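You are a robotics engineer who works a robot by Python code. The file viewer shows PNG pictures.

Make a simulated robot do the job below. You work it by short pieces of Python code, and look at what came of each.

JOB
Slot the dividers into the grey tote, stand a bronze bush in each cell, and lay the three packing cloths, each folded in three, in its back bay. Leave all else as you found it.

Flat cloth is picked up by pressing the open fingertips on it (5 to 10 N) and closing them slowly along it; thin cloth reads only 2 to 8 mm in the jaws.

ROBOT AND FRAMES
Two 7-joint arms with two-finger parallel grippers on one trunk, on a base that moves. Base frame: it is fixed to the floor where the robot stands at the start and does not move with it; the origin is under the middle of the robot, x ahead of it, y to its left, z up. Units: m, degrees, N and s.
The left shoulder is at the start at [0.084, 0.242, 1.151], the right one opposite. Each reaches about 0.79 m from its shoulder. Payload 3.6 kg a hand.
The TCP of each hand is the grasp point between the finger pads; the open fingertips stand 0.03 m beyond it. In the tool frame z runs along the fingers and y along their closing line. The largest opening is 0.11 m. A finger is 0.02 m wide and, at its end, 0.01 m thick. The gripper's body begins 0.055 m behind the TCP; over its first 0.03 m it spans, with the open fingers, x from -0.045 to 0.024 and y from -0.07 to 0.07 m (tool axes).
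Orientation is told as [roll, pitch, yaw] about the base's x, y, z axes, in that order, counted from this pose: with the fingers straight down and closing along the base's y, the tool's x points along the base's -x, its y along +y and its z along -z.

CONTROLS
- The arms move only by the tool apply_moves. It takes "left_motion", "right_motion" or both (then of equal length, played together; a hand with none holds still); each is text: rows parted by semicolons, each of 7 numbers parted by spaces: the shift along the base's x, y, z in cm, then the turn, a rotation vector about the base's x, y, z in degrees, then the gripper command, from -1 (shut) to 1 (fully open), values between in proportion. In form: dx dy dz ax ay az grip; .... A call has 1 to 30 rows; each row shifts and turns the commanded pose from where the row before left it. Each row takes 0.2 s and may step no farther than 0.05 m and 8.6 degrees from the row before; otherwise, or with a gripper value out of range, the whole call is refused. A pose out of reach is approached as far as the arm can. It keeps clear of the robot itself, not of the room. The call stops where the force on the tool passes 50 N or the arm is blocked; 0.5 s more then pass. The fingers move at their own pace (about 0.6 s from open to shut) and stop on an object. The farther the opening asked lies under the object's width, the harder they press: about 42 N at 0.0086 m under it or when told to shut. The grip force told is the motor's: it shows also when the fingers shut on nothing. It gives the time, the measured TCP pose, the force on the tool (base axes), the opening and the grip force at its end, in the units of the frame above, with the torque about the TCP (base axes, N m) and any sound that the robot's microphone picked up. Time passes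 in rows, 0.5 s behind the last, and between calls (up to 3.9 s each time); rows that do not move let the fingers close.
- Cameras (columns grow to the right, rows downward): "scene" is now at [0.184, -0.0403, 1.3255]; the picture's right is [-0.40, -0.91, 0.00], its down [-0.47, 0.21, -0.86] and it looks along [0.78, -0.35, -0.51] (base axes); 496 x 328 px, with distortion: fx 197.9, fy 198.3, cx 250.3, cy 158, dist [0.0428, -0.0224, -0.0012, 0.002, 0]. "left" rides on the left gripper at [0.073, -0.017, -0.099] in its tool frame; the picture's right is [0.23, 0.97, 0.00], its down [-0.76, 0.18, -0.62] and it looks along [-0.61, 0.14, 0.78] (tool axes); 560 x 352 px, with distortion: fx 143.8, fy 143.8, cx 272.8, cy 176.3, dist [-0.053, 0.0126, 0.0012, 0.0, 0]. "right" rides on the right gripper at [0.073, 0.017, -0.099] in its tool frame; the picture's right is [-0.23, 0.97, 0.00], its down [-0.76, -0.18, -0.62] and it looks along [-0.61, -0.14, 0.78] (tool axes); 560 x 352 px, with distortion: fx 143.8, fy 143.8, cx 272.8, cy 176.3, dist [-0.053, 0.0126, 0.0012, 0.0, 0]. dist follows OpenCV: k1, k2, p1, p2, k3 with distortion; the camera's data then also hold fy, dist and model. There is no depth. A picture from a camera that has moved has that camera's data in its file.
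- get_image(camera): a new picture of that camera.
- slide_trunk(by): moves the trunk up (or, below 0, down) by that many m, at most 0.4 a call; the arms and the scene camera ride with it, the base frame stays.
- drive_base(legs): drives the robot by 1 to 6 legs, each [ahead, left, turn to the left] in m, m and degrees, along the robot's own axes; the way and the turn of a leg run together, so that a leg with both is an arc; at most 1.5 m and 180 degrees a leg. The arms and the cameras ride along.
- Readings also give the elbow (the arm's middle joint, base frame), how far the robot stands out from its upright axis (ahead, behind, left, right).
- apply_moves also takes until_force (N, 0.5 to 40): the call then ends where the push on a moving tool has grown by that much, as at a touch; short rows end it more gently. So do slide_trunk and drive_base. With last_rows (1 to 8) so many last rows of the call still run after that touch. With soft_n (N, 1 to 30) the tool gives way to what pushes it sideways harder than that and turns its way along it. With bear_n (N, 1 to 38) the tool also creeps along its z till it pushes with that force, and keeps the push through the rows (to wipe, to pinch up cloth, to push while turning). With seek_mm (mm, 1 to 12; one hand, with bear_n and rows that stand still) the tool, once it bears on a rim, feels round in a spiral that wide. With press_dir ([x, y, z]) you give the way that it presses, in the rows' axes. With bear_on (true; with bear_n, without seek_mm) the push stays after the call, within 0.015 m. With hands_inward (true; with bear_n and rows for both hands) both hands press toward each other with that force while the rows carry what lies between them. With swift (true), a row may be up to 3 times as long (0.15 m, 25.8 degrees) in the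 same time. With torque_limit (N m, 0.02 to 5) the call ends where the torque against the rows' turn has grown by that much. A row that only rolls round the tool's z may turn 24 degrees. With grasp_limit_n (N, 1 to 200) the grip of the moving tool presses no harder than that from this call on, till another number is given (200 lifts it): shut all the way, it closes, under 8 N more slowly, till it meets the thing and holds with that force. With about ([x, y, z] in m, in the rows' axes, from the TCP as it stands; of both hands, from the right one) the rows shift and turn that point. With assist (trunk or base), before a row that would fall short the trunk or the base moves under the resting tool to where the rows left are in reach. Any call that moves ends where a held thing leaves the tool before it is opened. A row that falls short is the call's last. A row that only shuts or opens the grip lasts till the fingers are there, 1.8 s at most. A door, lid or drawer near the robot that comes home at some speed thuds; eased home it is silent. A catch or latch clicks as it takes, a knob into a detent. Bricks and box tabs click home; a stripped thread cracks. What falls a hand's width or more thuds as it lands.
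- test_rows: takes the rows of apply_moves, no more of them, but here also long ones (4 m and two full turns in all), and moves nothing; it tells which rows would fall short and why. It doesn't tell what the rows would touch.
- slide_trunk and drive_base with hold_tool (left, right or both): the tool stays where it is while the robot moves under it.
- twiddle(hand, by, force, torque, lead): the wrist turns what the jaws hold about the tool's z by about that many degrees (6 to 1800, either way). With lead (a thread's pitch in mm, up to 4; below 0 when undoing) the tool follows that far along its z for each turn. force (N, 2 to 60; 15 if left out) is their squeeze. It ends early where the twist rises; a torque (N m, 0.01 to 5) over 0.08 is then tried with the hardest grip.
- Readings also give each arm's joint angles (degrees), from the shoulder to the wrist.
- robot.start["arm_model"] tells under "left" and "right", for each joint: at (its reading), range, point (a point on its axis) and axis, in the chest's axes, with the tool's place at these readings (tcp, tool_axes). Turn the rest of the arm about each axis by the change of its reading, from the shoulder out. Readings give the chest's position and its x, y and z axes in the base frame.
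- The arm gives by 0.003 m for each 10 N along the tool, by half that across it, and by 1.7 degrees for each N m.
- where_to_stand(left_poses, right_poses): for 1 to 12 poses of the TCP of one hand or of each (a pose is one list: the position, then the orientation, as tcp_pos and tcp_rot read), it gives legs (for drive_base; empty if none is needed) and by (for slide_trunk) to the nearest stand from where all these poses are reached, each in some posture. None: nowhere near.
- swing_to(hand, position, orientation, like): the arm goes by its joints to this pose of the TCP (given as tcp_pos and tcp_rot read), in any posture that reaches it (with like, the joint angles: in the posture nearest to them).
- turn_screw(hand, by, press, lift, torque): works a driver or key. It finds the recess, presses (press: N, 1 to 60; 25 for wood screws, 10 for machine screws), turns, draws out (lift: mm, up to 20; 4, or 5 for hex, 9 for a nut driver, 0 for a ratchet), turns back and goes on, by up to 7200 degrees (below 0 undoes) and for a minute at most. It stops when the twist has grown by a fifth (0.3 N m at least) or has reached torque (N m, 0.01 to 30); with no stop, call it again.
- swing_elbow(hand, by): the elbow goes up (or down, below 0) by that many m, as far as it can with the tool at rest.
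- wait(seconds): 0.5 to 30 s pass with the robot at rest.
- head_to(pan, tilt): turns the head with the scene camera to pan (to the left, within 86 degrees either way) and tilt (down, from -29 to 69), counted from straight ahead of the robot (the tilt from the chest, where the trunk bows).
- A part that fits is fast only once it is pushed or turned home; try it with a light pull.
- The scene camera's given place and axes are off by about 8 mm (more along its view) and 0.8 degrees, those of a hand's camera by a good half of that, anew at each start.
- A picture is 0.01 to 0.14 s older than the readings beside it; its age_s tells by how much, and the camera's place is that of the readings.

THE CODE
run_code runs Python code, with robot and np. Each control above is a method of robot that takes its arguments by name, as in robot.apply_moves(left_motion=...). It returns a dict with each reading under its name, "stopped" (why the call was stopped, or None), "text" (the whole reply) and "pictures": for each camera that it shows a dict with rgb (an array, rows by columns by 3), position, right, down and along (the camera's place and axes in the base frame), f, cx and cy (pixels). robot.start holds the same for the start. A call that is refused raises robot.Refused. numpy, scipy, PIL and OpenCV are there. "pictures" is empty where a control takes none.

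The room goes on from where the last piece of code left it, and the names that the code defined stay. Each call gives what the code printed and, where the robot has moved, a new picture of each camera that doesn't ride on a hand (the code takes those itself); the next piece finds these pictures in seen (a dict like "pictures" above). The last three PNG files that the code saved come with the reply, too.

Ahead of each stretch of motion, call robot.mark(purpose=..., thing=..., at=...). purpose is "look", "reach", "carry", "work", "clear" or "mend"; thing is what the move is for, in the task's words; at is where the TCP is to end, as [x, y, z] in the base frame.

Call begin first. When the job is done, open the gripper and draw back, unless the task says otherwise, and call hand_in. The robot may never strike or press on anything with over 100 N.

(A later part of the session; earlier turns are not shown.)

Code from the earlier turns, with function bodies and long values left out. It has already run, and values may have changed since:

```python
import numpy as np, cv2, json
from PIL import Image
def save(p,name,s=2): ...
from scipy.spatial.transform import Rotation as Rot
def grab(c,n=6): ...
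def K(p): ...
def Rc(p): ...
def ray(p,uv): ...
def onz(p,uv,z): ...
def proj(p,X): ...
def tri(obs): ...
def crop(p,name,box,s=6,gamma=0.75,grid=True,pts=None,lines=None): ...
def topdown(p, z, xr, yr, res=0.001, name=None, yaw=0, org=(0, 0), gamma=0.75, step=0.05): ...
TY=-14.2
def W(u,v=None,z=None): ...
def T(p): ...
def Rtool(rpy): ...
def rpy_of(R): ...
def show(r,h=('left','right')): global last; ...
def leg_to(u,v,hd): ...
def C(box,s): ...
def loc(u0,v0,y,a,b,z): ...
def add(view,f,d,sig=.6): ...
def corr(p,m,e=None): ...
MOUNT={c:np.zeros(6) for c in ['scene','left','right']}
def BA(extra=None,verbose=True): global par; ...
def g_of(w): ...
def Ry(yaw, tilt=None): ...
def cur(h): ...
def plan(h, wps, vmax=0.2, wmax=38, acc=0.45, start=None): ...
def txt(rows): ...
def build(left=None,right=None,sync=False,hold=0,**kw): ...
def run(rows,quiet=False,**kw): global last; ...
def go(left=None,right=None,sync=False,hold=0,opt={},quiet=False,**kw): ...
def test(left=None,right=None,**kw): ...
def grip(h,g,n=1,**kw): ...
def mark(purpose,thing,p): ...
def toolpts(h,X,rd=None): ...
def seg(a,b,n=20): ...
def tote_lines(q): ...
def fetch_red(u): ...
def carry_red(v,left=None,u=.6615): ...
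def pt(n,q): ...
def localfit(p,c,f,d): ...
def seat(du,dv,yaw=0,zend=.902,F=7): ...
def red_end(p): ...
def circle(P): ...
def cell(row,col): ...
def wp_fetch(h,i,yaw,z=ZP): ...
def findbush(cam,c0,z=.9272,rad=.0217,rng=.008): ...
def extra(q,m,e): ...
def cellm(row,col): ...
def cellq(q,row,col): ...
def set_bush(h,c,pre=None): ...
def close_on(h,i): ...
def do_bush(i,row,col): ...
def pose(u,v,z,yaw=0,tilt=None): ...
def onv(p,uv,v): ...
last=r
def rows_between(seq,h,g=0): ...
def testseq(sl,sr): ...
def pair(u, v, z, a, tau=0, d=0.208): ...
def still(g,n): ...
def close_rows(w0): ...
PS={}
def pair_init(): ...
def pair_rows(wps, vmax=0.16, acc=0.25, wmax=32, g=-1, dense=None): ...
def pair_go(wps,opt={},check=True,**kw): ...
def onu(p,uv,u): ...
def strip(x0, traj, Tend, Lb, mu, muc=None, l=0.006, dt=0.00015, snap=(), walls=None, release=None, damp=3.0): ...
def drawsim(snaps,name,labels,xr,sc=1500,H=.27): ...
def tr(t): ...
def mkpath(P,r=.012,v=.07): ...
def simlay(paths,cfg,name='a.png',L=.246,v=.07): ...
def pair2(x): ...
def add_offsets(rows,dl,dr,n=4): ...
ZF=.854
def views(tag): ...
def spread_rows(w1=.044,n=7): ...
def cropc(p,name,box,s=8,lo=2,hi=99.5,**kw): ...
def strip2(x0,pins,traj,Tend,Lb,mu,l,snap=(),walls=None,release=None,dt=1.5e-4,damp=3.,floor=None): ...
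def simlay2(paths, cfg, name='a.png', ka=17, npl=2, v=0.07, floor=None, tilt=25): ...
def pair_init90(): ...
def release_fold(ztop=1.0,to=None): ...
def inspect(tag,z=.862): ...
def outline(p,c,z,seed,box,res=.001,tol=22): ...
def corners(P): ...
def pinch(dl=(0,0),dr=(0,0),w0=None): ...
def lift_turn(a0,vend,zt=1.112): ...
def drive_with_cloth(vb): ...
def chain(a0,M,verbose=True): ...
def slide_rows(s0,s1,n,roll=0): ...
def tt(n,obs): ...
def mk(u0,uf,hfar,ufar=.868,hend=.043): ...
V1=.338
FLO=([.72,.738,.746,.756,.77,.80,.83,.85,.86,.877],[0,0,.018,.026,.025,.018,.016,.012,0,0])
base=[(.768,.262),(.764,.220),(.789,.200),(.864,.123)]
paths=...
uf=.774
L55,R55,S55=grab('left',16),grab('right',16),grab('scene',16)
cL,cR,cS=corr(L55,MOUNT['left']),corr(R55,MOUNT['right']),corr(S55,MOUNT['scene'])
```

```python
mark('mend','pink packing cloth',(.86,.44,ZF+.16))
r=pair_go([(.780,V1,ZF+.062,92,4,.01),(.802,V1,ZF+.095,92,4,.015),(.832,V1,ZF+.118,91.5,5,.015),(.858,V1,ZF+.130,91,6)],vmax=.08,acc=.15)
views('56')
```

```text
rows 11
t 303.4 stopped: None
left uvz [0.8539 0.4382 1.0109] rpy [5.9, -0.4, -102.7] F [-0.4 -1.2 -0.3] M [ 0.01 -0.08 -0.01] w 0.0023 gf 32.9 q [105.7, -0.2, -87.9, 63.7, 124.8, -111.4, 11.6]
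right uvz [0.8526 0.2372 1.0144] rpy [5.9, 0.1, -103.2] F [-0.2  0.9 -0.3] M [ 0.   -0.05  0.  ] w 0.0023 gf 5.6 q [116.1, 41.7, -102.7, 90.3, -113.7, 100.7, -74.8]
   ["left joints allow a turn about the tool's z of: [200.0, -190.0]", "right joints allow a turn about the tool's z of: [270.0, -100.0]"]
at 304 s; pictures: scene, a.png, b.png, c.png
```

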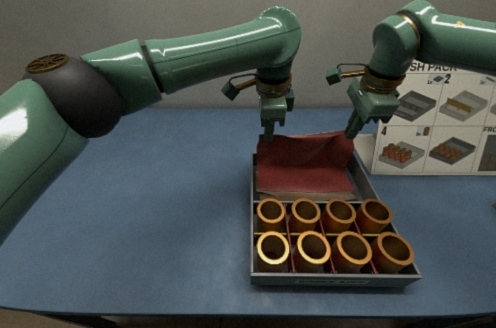

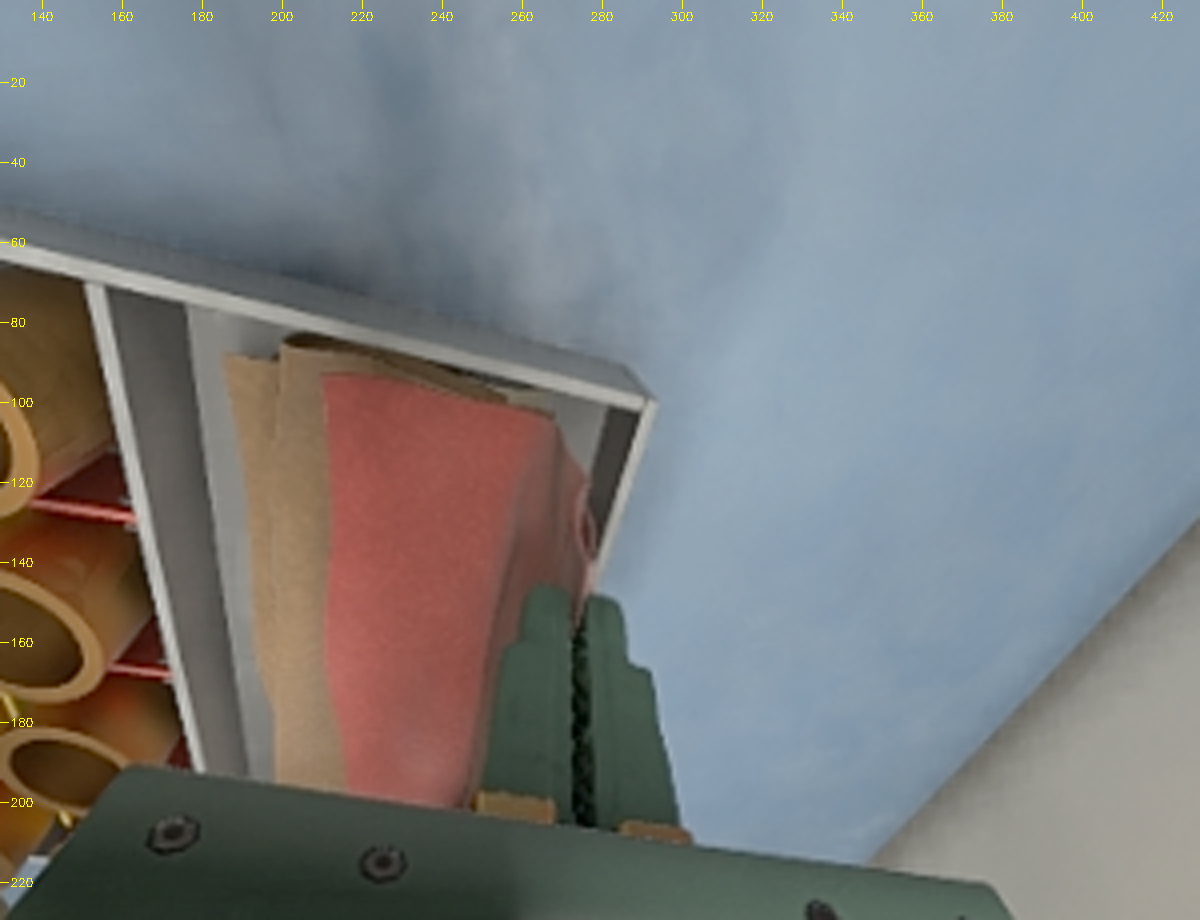

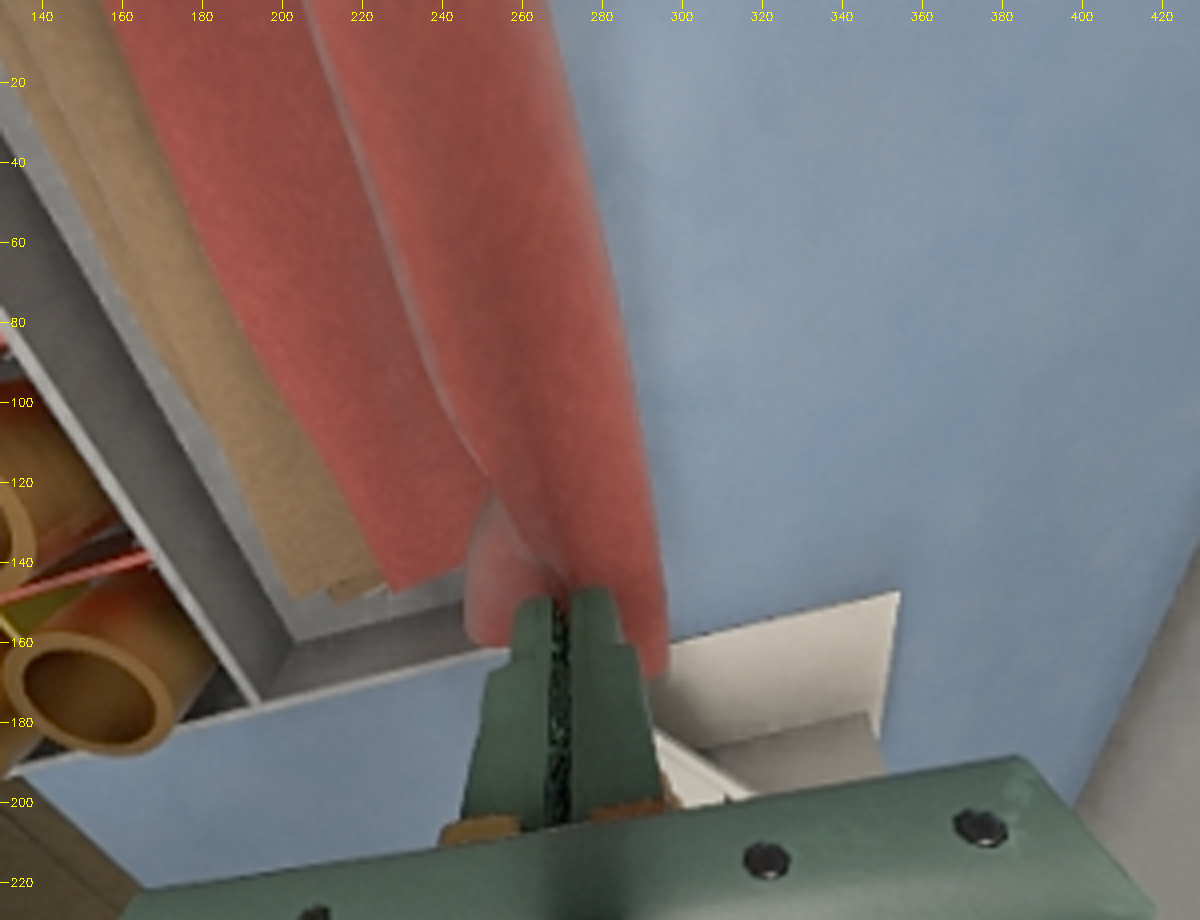

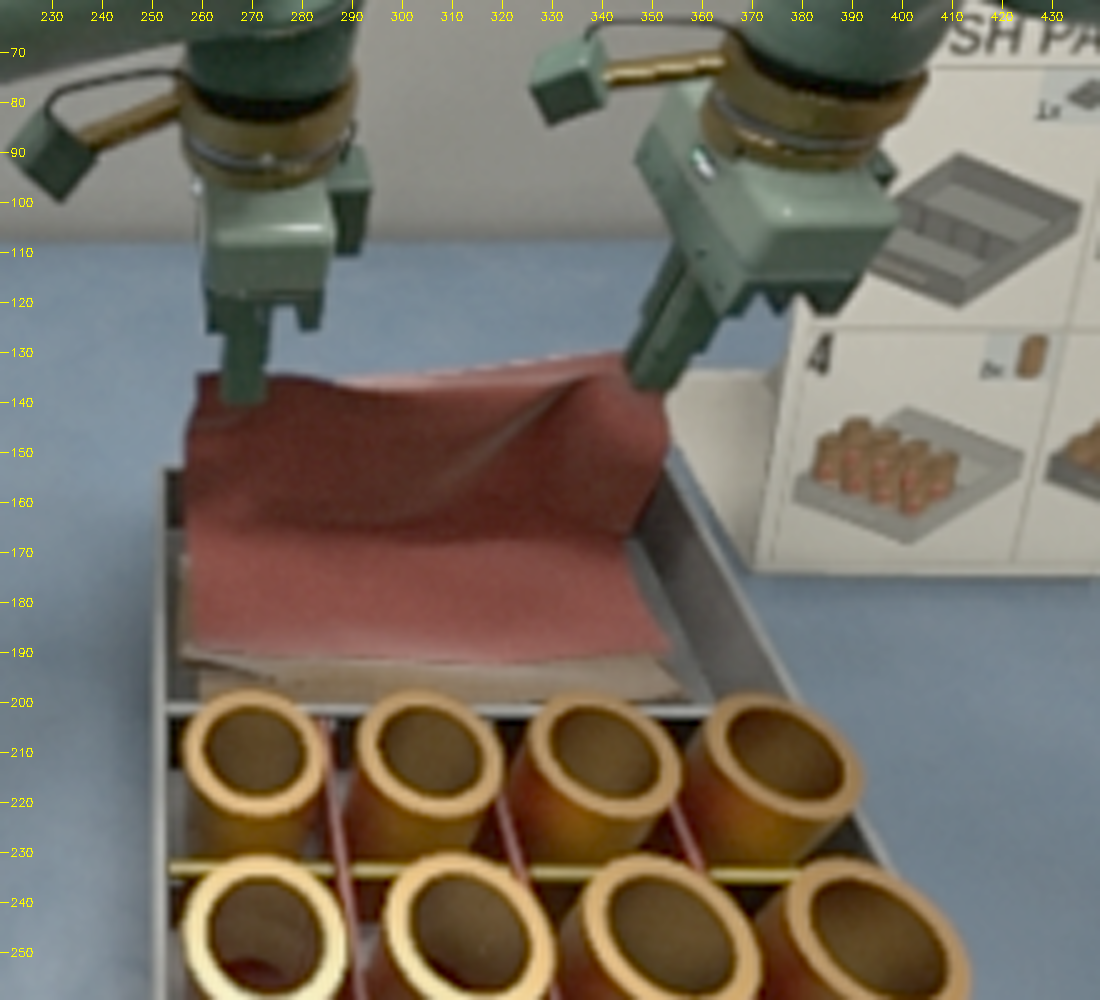

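```python
mark('mend','pink packing cloth',(.83,.44,ZF+.152))
for tau in (-12,-10,-8,-6):
    rows,x=pair_rows([(.826,V1,ZF+.122,91.5,tau)],vmax=.06,acc=.1,wmax=20)
    t=robot.test_rows(left_motion=txt(rows['left']),right_motion=txt(rows['right']))['text']; print(tau,len(rows['left']),t)
    if 'every row is in reach' in t: break
run(rows); PS['x']=x
views('57')
```

```text
-12 8 every row is in reach
t 305.5 stopped: None
left uvz [0.8308 0.4392 1.0024] rpy [-12.1, -0.1, -102.3] F [-0.2 -1.7  0.1] M [-0.   -0.07 -0.02] w 0.0023 gf 33.3 q [104.3, -5.2, -88.2, 49.0, 145.9, -124.7, 11.2]
right uvz [0.8301 0.2371 1.0061] rpy [-11.9, 0.0, -102.8] F [-0.2  1.5 -0.3] M [ 0.02 -0.    0.02] w 0.0023 gf 4.7 q [116.6, 35.7, -108.0, 79.3, -106.0, 114.6, -88.7]
   ["left joints allow a turn about the tool's z of: [210.0, -170.0]", "right joints allow a turn about the tool's z of: [290.0, -80.0]"]
at 306 s; pictures: scene, a.png, b.png, c.png
```

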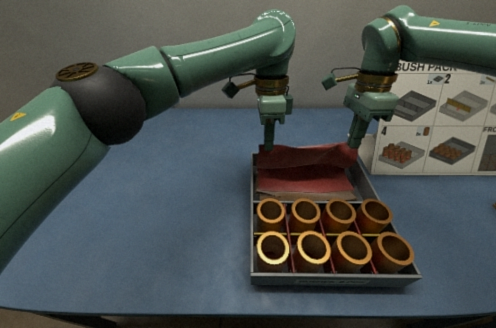

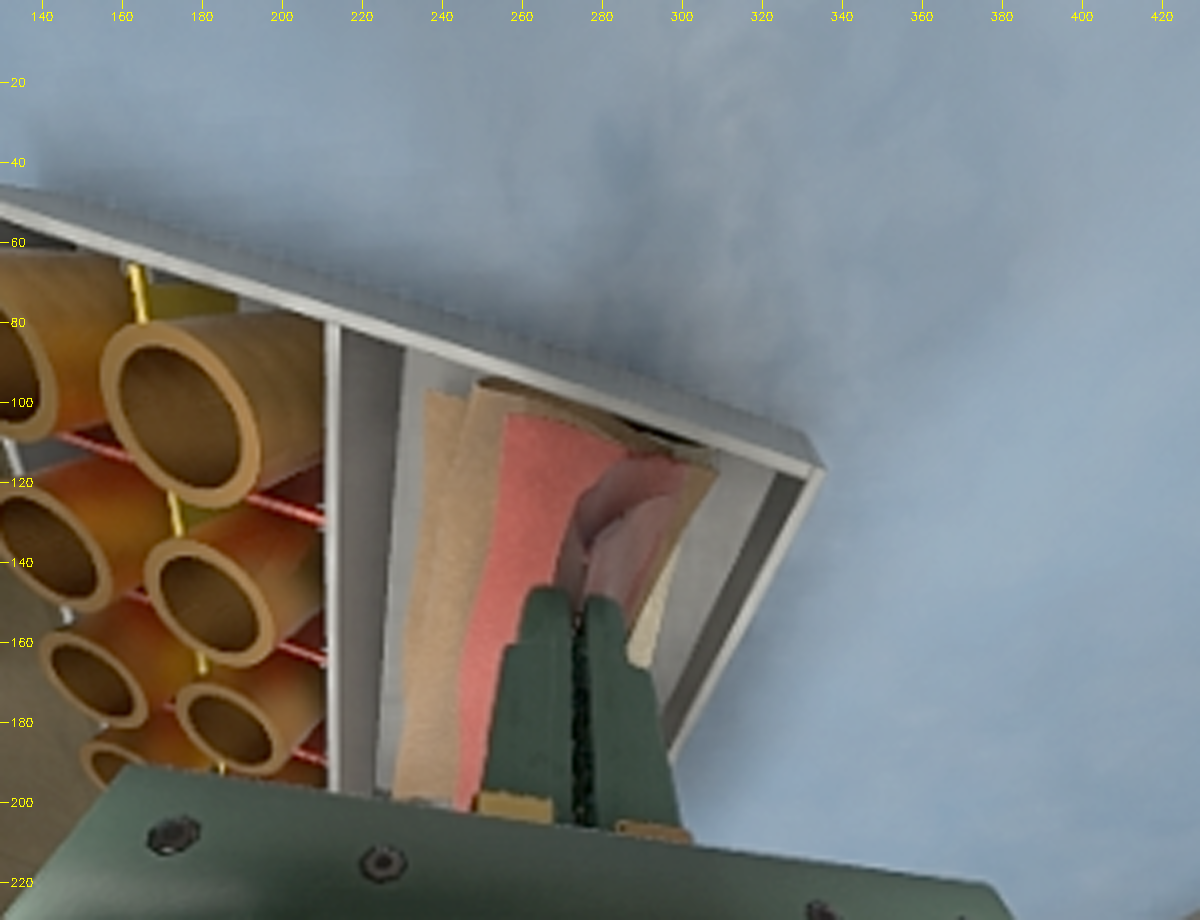

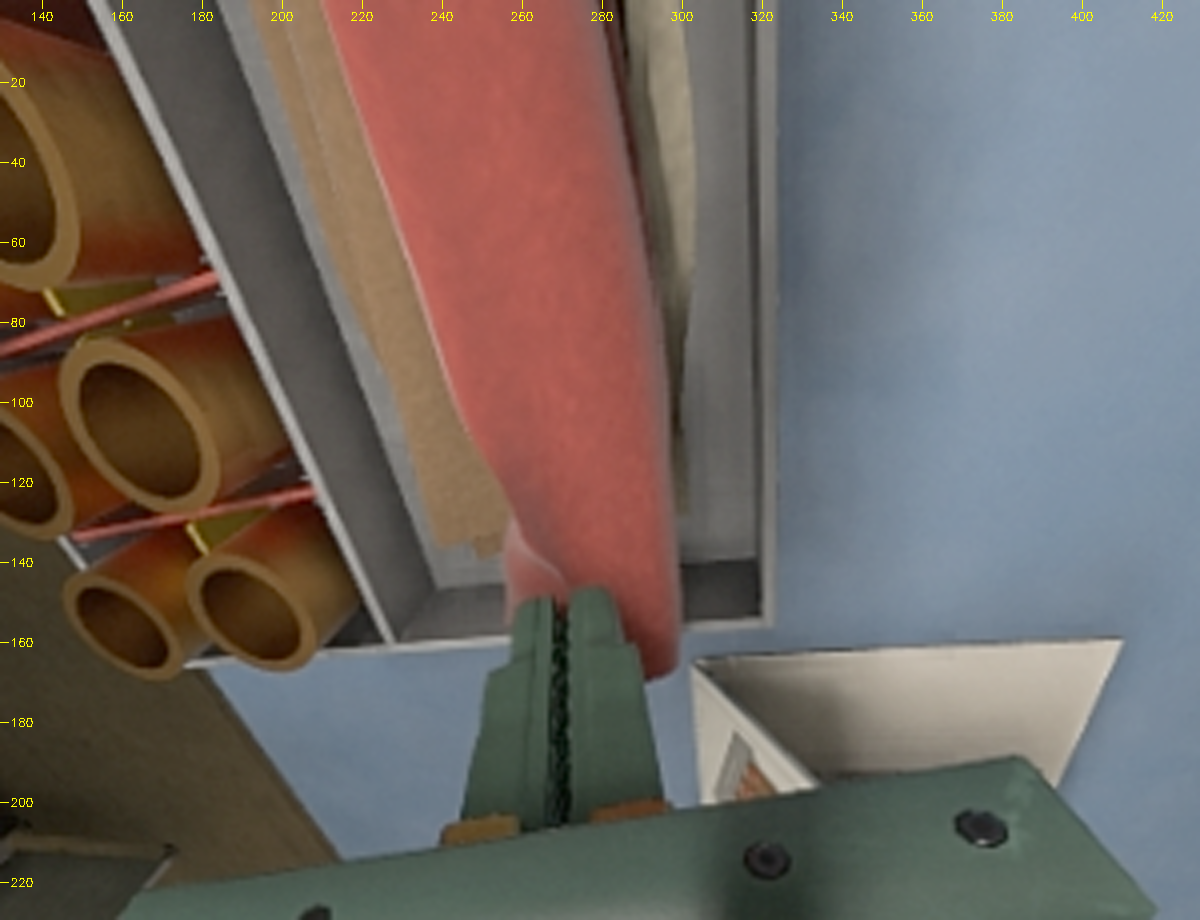

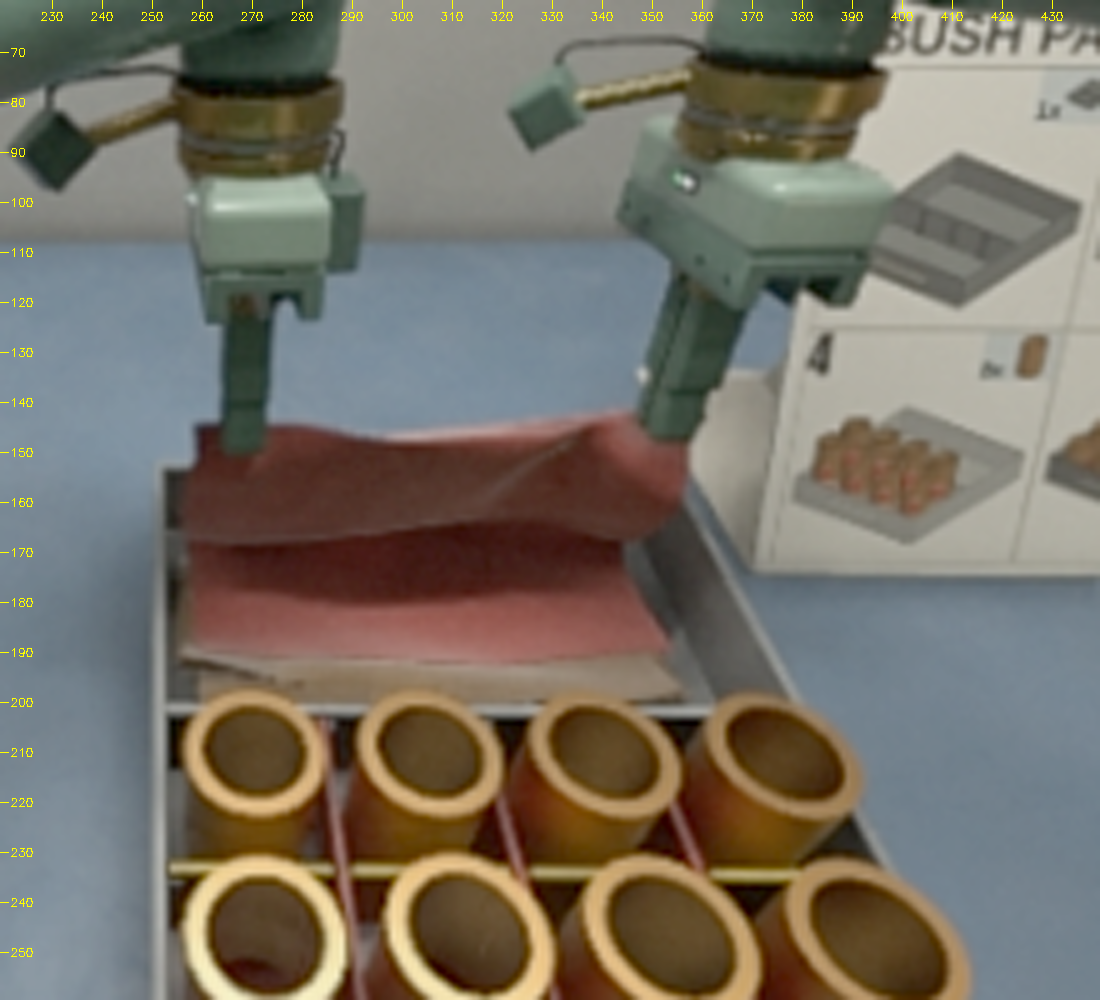

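```python
L57,R57,S57=grab('left',16),grab('right',16),grab('scene',16)
cropc(R57,'a.png',(220,0,340,180),7,lo=2,hi=99.9)
cropc(S57,'b.png',(250,135,370,200),12,lo=3,hi=90)
cropc(L57,'c.png',(240,85,330,175),12,lo=2,hi=99.9)
```

```text
at 306 s; pictures: a.png, b.png, c.png
```

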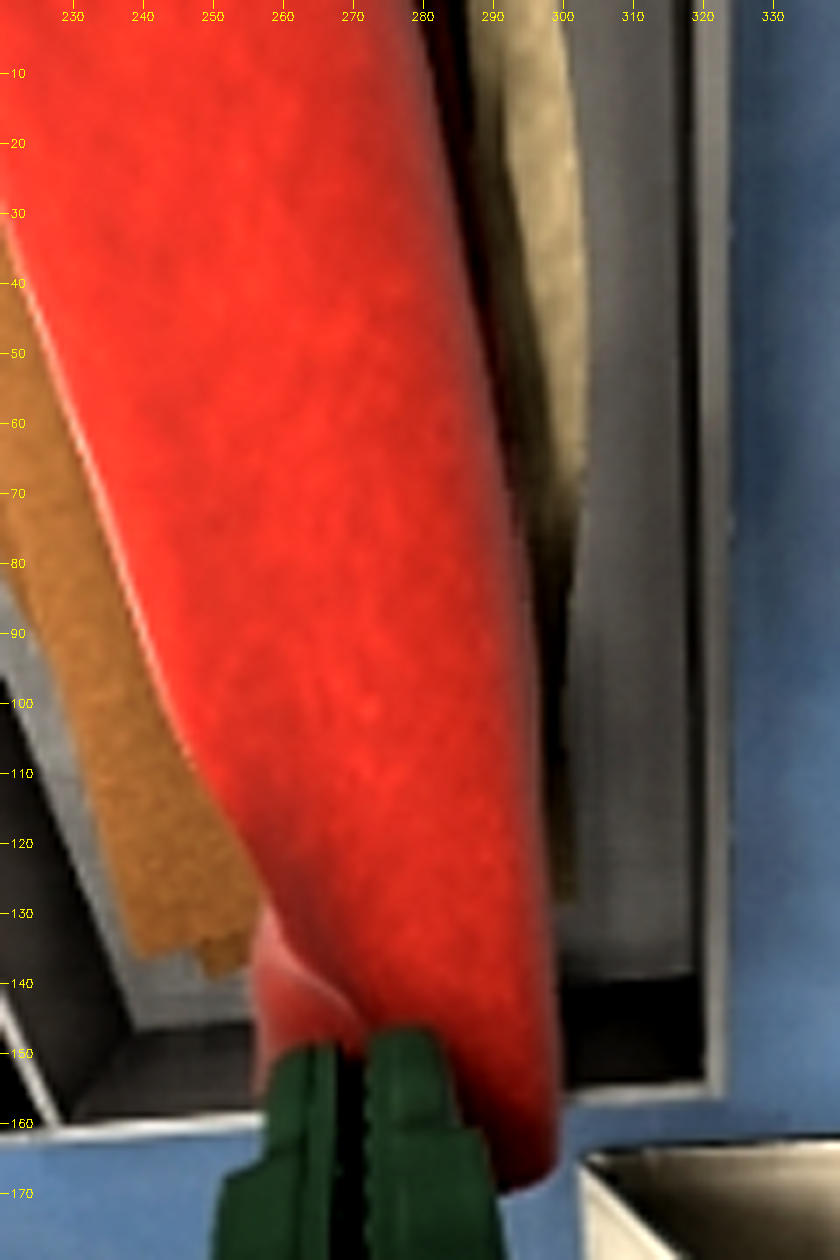

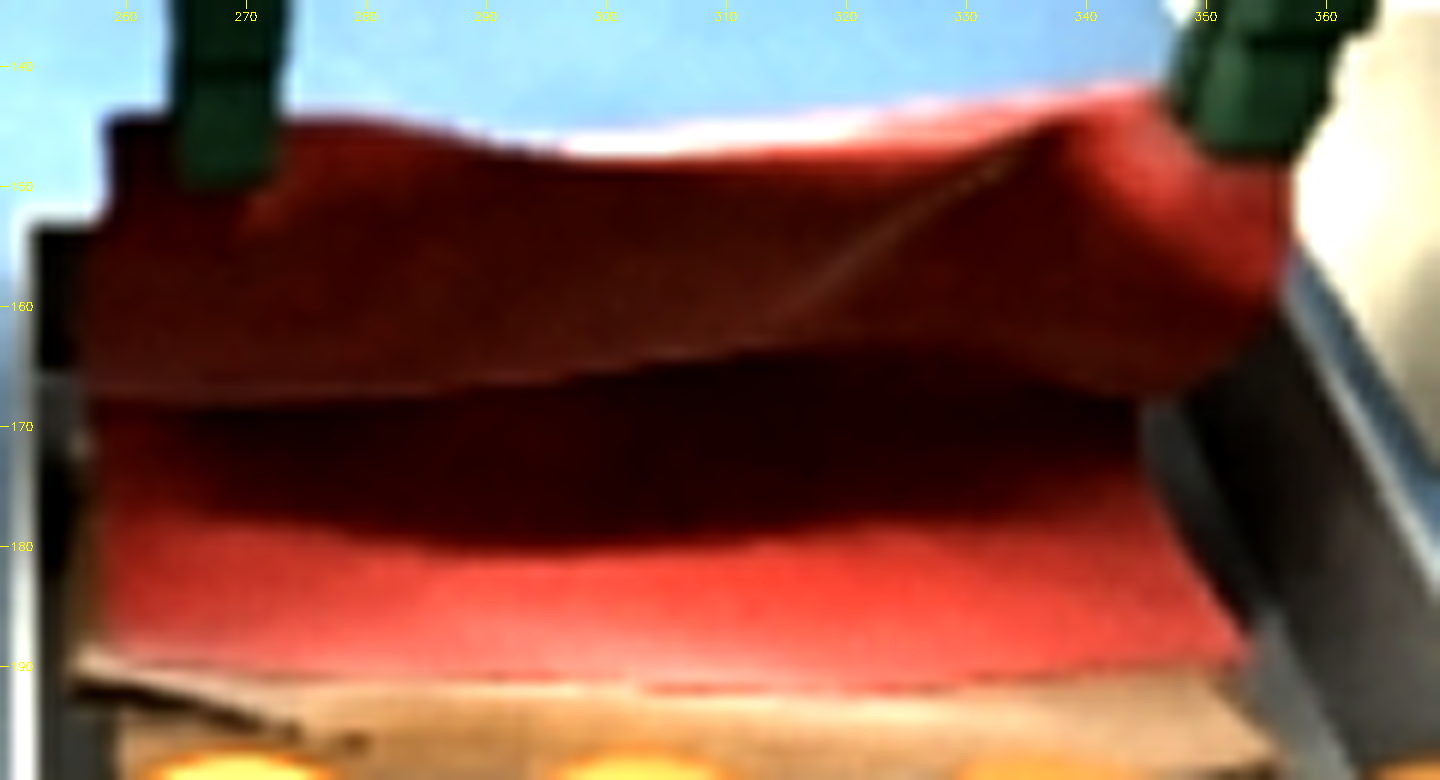

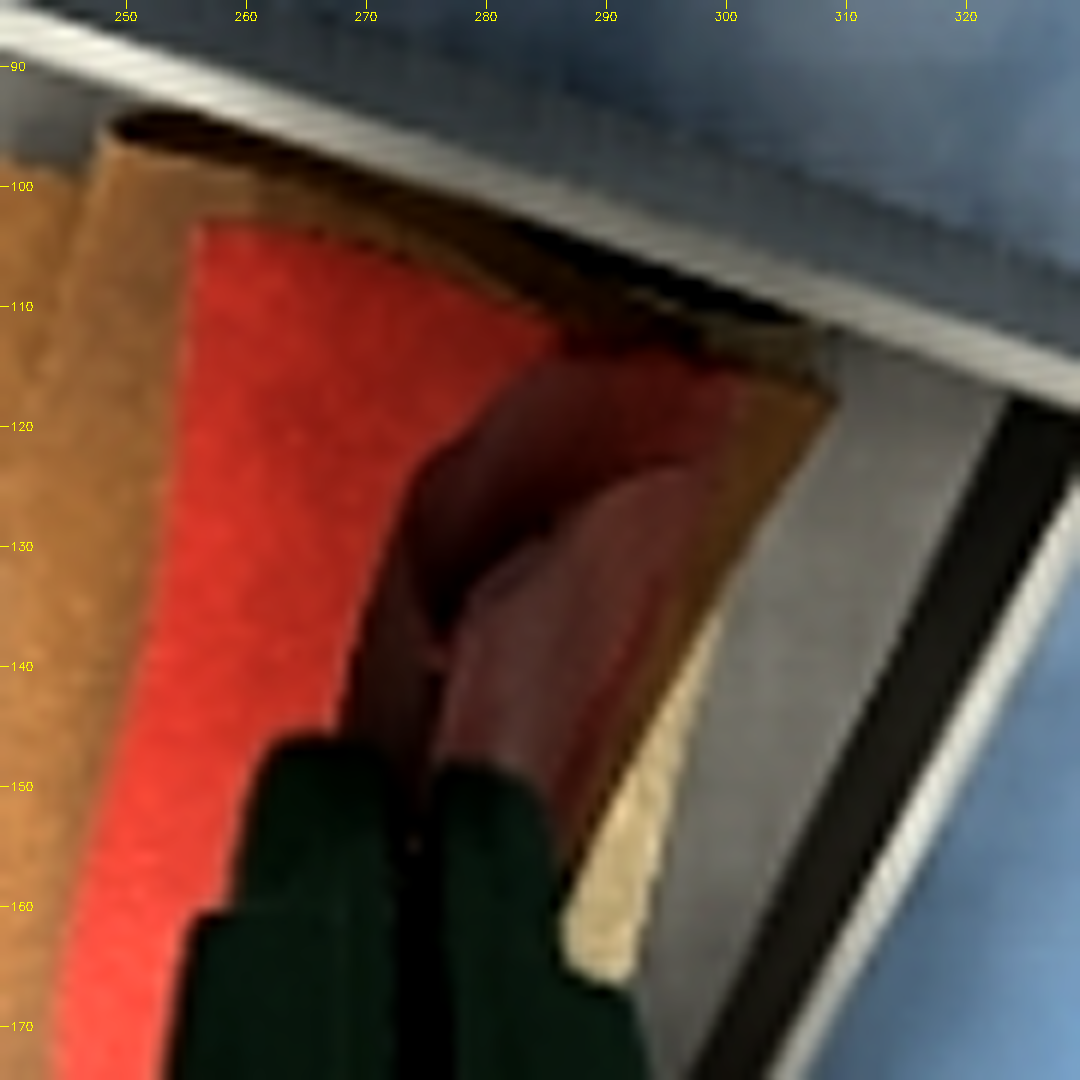

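```python
import re
ks=sorted([k for k in globals() if re.fullmatch(r'R\d+',k) and isinstance(globals()[k],dict)],key=lambda k:int(k[1:])); print(ks[-12:])
ims=[]
for k in [k for k in ks if 48<=int(k[1:])<=57 and k!='R52']:
    p=globals()[k]; im=cv2.resize(p['rgb'][0:200,200:360],None,fx=2.2,fy=2.2,interpolation=cv2.INTER_CUBIC); im=(255*(im/255.)**.7).astype(np.uint8); cv2.putText(im,k,(5,20),0,.7,(255,255,0),2); ims.append(im)
    print(k,T(p['position']).round(3))
while len(ims)%4: ims.append(ims[0]*0)
Image.fromarray(np.vstack([np.hstack(ims[i:i+4]) for i in range(0,len(ims),4)])).save('a.png')
for k,tip,px in(('R53',(.7636,1.1235),[(250,0),(265,60),(277,120)]),('R54',(.8604,.9777),[(251,0),(268,60),(280,120)]),('R56',(.8557,.9846),[(267,0),(281,60),(292,120)]),('R57',(.824,.9768),[(279,0),(292,60),(298,120)])):
    c=corr(globals()[k],MOUNT['right']); print(k,[[(T(onz(c,np.array(q,float),tip[1]-dz))[0][:2]-[tip[0],0]).round(3).tolist() for q in px] for dz in (.015,.035)])
```

```text
['R44', 'R46', 'R47', 'R49', 'R50', 'R51', 'R52', 'R53', 'R54', 'R55', 'R56', 'R57']
R49 [0.731 0.306 1.239]
R50 [0.851 0.314 1.095]
R51 [0.767 0.314 1.008]
R53 [0.74  0.312 1.251]
R54 [0.854 0.312 1.107]
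R55 [0.778 0.312 1.023]
R56 [0.858 0.312 1.114]
R57 [0.865 0.313 1.099]
R53 [[[0.015, 0.351], [0.017, 0.317], [0.016, 0.266]], [[0.021, 0.357], [0.023, 0.317], [0.022, 0.26]]]
R54 [[[0.012, 0.35], [0.016, 0.316], [0.017, 0.265]], [[0.015, 0.356], [0.019, 0.316], [0.02, 0.259]]]
R56 [[[0.021, 0.348], [0.025, 0.314], [0.027, 0.263]], [[0.024, 0.353], [0.028, 0.314], [0.03, 0.257]]]
R57 [[[0.024, 0.344], [0.028, 0.311], [0.028, 0.265]], [[0.021, 0.349], [0.026, 0.311], [0.026, 0.258]]]
at 306 s; pictures: a.png
```

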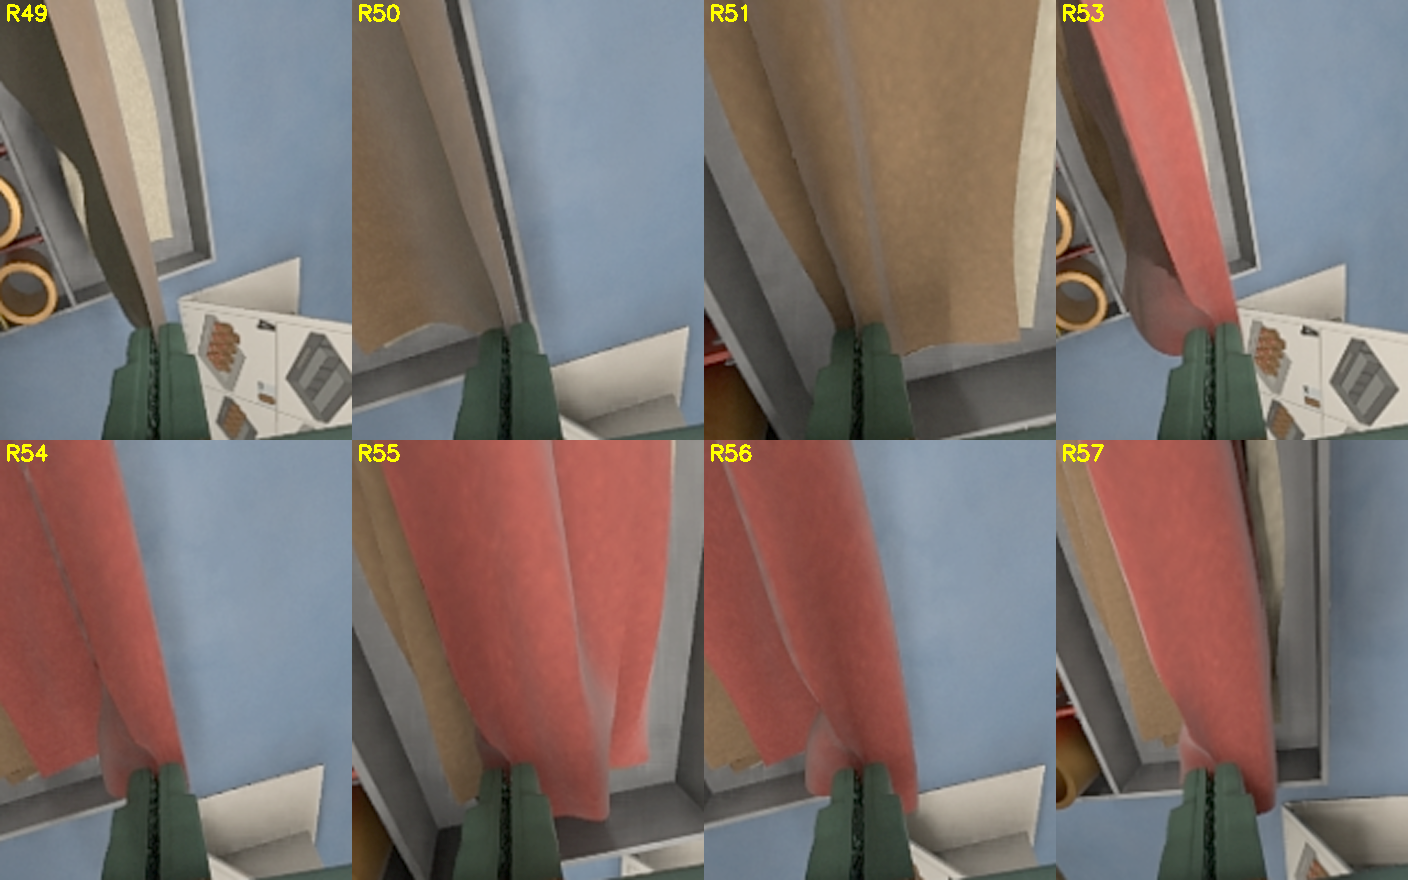

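```python
import linecache
ks=sorted([k for k in linecache.cache if str(k).startswith('code')],key=lambda k:int(re.sub(r'\D','',k) or 0))
print(len(ks))
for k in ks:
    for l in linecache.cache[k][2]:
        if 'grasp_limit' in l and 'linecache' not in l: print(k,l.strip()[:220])
print(last['text'])
```

```text
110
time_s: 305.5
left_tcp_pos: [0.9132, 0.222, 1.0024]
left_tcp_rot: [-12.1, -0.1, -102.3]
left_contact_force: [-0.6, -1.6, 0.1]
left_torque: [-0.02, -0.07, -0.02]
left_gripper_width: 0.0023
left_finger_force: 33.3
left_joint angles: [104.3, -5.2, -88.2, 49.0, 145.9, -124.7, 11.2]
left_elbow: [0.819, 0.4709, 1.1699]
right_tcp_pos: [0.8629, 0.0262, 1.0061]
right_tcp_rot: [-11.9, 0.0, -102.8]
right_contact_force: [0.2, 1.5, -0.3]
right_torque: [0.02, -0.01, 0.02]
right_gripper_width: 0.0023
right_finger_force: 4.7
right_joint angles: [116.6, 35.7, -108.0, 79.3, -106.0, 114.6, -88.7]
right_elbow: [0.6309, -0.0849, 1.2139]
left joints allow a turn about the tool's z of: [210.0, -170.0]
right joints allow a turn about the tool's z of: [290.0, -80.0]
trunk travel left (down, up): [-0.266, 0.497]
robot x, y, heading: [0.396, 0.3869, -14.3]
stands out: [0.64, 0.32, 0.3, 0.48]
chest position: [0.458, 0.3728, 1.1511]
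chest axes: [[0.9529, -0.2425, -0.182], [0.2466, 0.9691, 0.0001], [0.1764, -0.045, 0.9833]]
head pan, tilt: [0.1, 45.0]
at 306 s; pictures: none, as the robot has not moved
```

```python
DS=dict(x=np.array([.826-.0027,ZF+.122,-12,.826+.0027,ZF+.122,-12]),d=PS['d'],v=V1)
def duo_pose(x):
    uL,zL,tL,uR,zR,tR=x; dv=np.sqrt(DS['d']**2-(uL-uR)**2-(zL-zR)**2); a=np.degrees(np.arctan2(dv,uL-uR)); e=np.array([np.cos(np.radians(a)),np.sin(np.radians(a)),0]); out=[]
    for u,v,z,t in((uL,DS['v']+dv/2,zL,tL),(uR,DS['v']-dv/2,zR,tR)):
        R=Ry(a-180,-t*e); out.append((np.array([u,v,z])-.03*T(R[:,2]),R))
    return out
def duo_rows(wps,vmax=.06,acc=.1,wmax=22,g=-1):
    P=np.array([DS['x']]+[w[:6] for w in wps],float); Bl=[0]+[w[6] if len(w)>6 else .012 for w in wps]; n=len(P)
    L=np.maximum(np.linalg.norm(np.diff(P[:,[3,4]],axis=0),axis=1),1e-6); s=np.linspace(0,n-1,(n-1)*60+1)
    X=np.stack([np.interp(s,range(n),P[:,k]) for k in range(6)],1)
    for i in range(1,n-1):
        a_=min(Bl[i]/L[i-1],.5); b=min(Bl[i]/L[i],.5); m=(s>=i-a_)&(s<=i+b); t=np.where(s[m]<i,.5*(s[m]-(i-a_))/a_,.5+.5*(s[m]-i)/b)[:,None]
        X[m]=(1-t)**2*(P[i]+(P[i-1]-P[i])*a_)+2*t*(1-t)*P[i]+t**2*(P[i]+(P[i+1]-P[i])*b)
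    D=np.abs(np.diff(X,axis=0)); d=np.maximum.reduce([np.hypot(D[:,0],D[:,1]),np.hypot(D[:,3],D[:,4]),D[:,2]*vmax/wmax,D[:,5]*vmax/wmax])+1e-8
    S=np.r_[0,np.cumsum(d)]; v=np.minimum(vmax,np.sqrt(2*acc*np.minimum(S,S[-1]-S).clip(0)))
    t=np.r_[0,np.cumsum(2*d/np.maximum(v[1:]+v[:-1],1e-6))]; N=int(np.ceil(t[-1]/.2)); tt_=np.linspace(0,t[-1],N+1)
    XX=np.stack([np.interp(tt_,t,X[:,k]) for k in range(6)],1); H=[duo_pose(x) for x in XX]; out={}
    for j,h in enumerate(('left','right')):
        p=np.array([x[j][0] for x in H]); R=Rot.from_matrix(np.array([x[j][1] for x in H]))
        out[h]=np.c_[W(np.diff(p,axis=0))*100,np.degrees((R[1:]*R[:-1].inv()).as_rotvec()),np.full(N,g)]
    return out,XX[-1]
def duo_go(wps,**kw):
    rows,x=duo_rows(wps,**kw); t=robot.test_rows(left_motion=txt(rows['left']),right_motion=txt(rows['right']))['text']; print(len(rows['left']),t)
    assert 'every row is in reach' in t
    r=run(rows); DS['x']=x; return r
print([p.round(4) for p,_ in duo_pose(DS['x'])])
mark('mend','pink packing cloth',(.876,.237,ZF+.168))
duo_go([(.858,ZF+.131,3,.874,ZF+.139,-12)],vmax=.08,acc=.2)
views('58')
```

```text
[array([0.8295, 0.4406, 1.0053]), array([0.8349, 0.2358, 1.0053])]
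6 every row is in reach
t 307.3 stopped: None
left uvz [0.8567 0.438  1.0122] rpy [3.1, -0.2, -99.5] F [-0.7 -1.1 -0.1] M [-0.02 -0.08 -0.01] w 0.0023 gf 32.9 q [106.0, -2.0, -88.1, 58.6, 128.5, -113.5, 12.8]
right uvz [0.8755 0.238  1.0232] rpy [-12.0, -0.1, -99.9] F [-0.5  1.  -0.5] M [ 0.   -0.04  0.01] w 0.0023 gf 5.6 q [117.2, 26.4, -111.3, 61.0, -105.3, 118.8, -103.5]
   ["left joints allow a turn about the tool's z of: [200.0, -180.0]", "right joints allow a turn about the tool's z of: [300.0, -70.0]"]
at 308 s; pictures: scene, a.png, b.png, c.png
```

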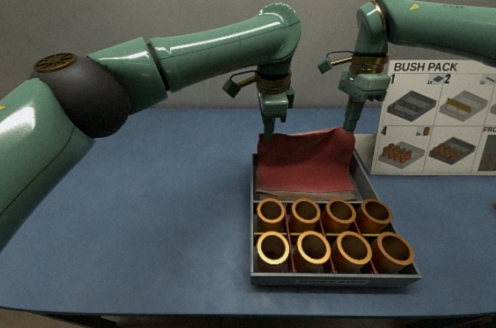

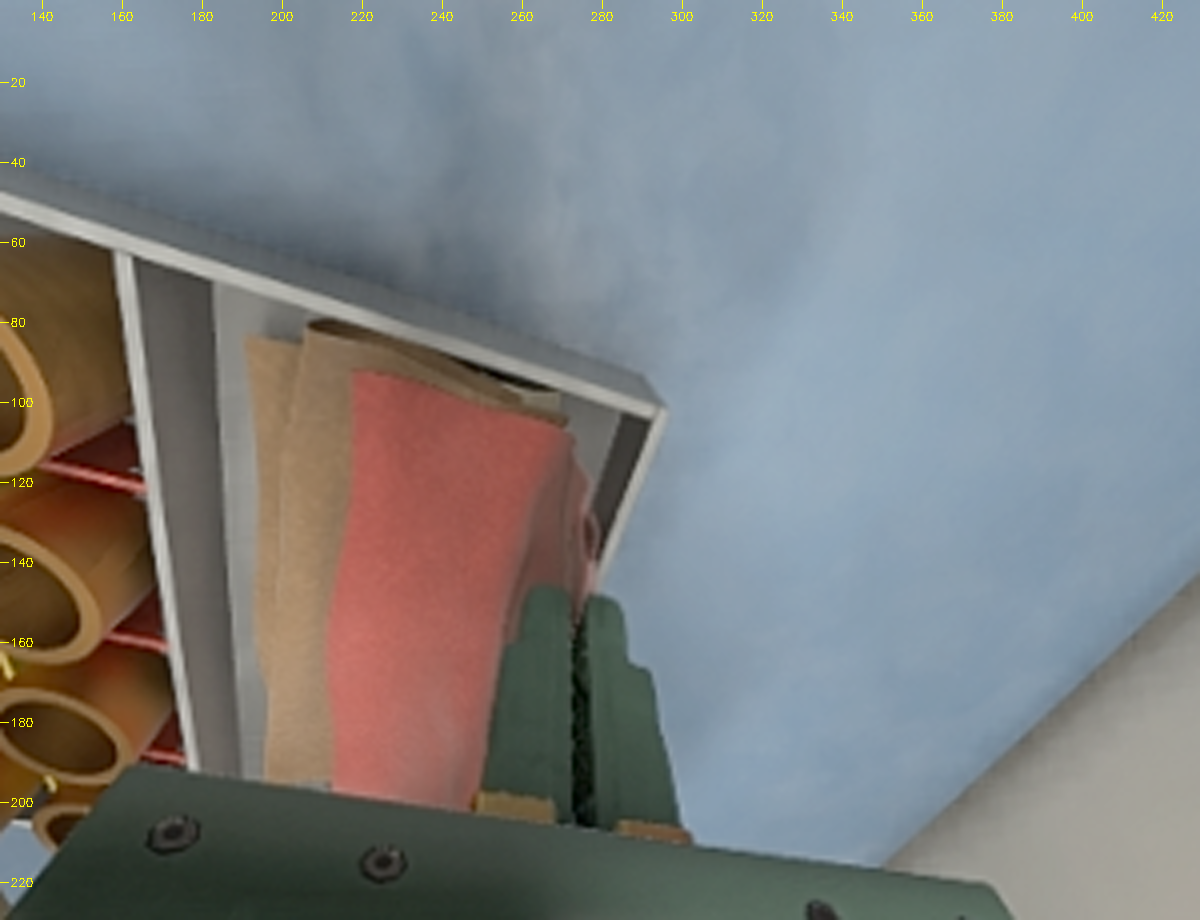

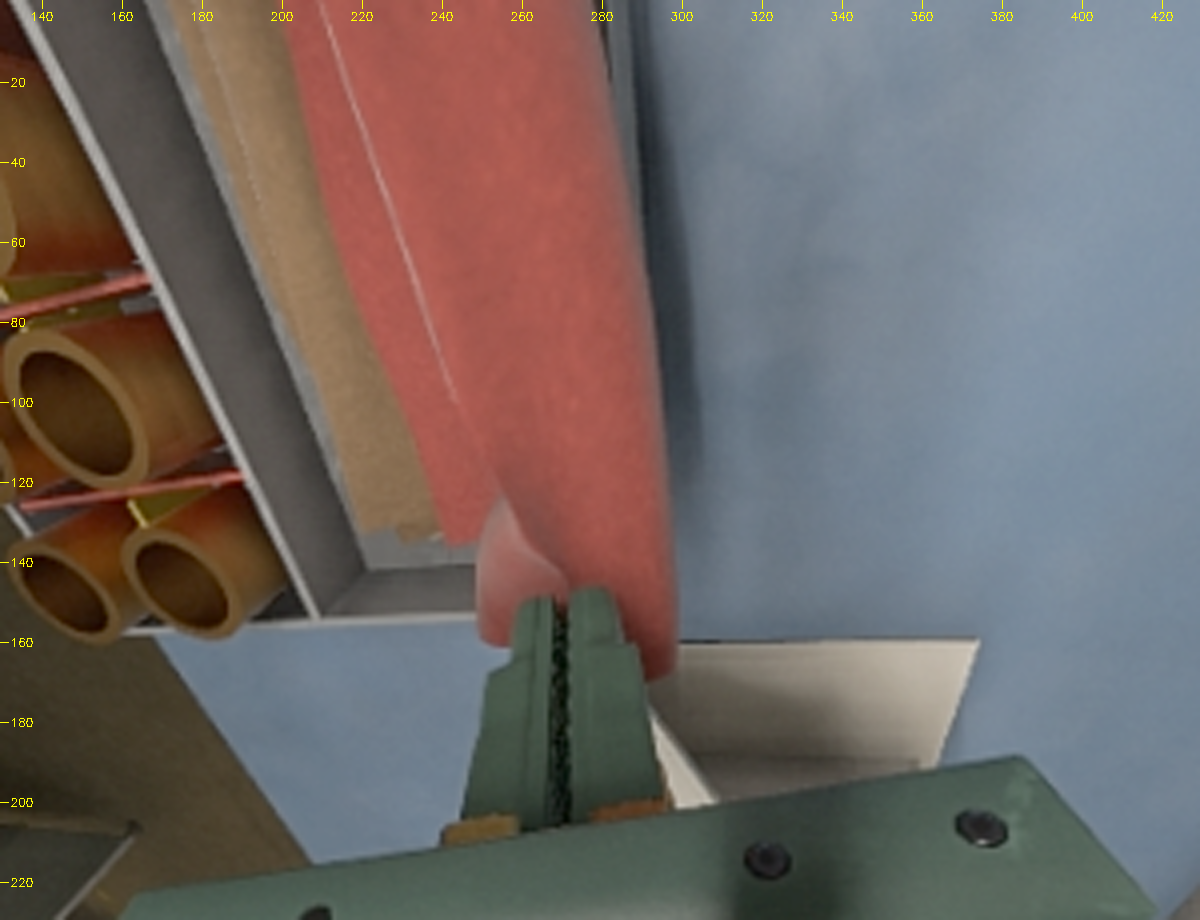

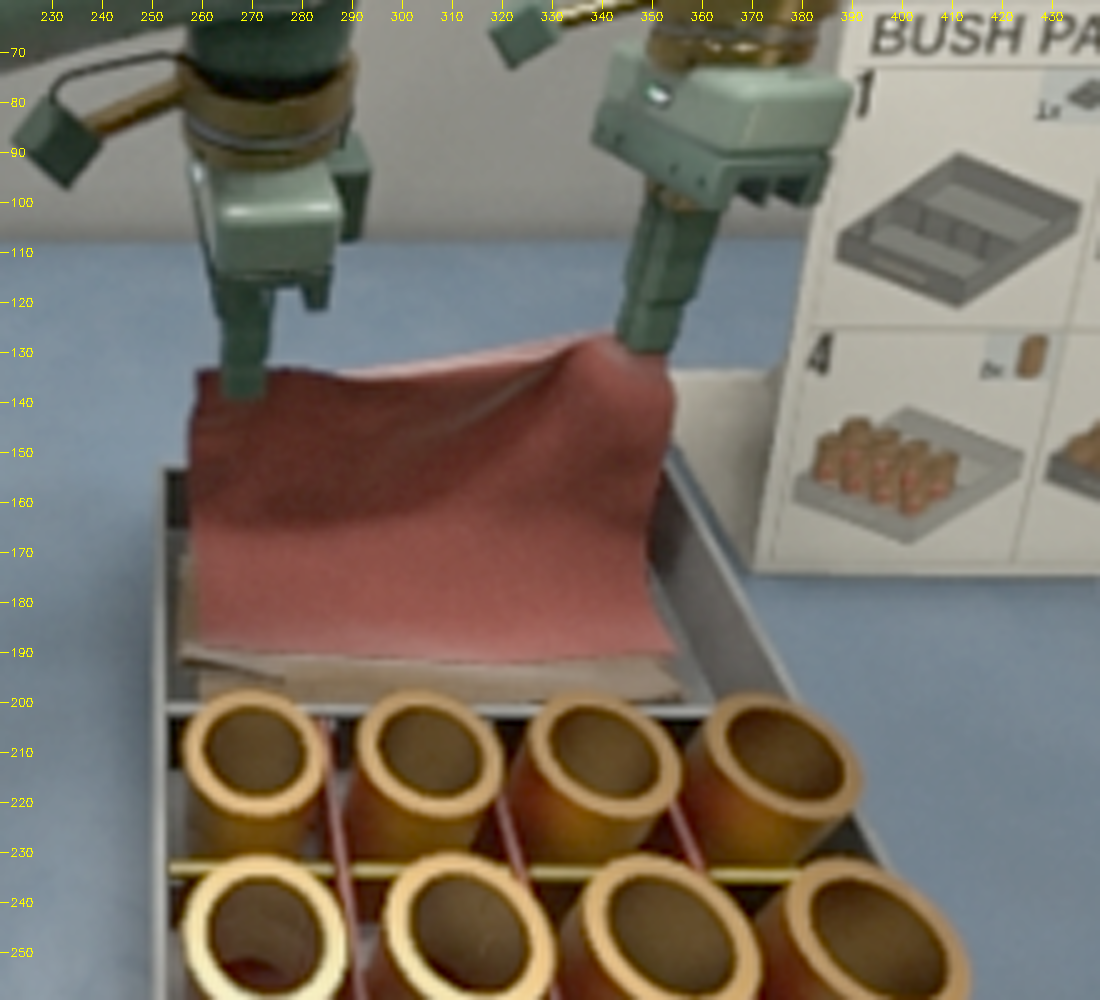

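```python
mark('mend','pink packing cloth',(.815,.237,ZF+.127))
duo_go([(.829,ZF+.120,-3,.836,ZF+.123,-22,.02),(.799,ZF+.098,-8,.802,ZF+.100,-27)],vmax=.07,acc=.15)
views('59')
```

```text
9 every row is in reach
t 309.8 stopped: None
left uvz [0.804  0.4384 0.9783] rpy [-7.9, -0.2, -102.9] F [-0.4 -1.   0. ] M [ 0.02 -0.07  0.  ] w 0.0023 gf 32.6 q [102.3, 0.8, -89.1, 66.3, 137.3, -115.9, 15.9]
right uvz [0.8106 0.2374 0.9816] rpy [-26.8, 0.0, -103.4] F [-0.2  0.5 -0.4] M [0.05 0.01 0.02] w 0.0023 gf 5.3 q [113.9, 30.4, -114.0, 70.2, -101.8, 125.2, -99.4]
   ["left joints allow a turn about the tool's z of: [210.0, -180.0]", "right joints allow a turn about the tool's z of: [290.0, -70.0]"]
at 310 s; pictures: scene, a.png, b.png, c.png
```

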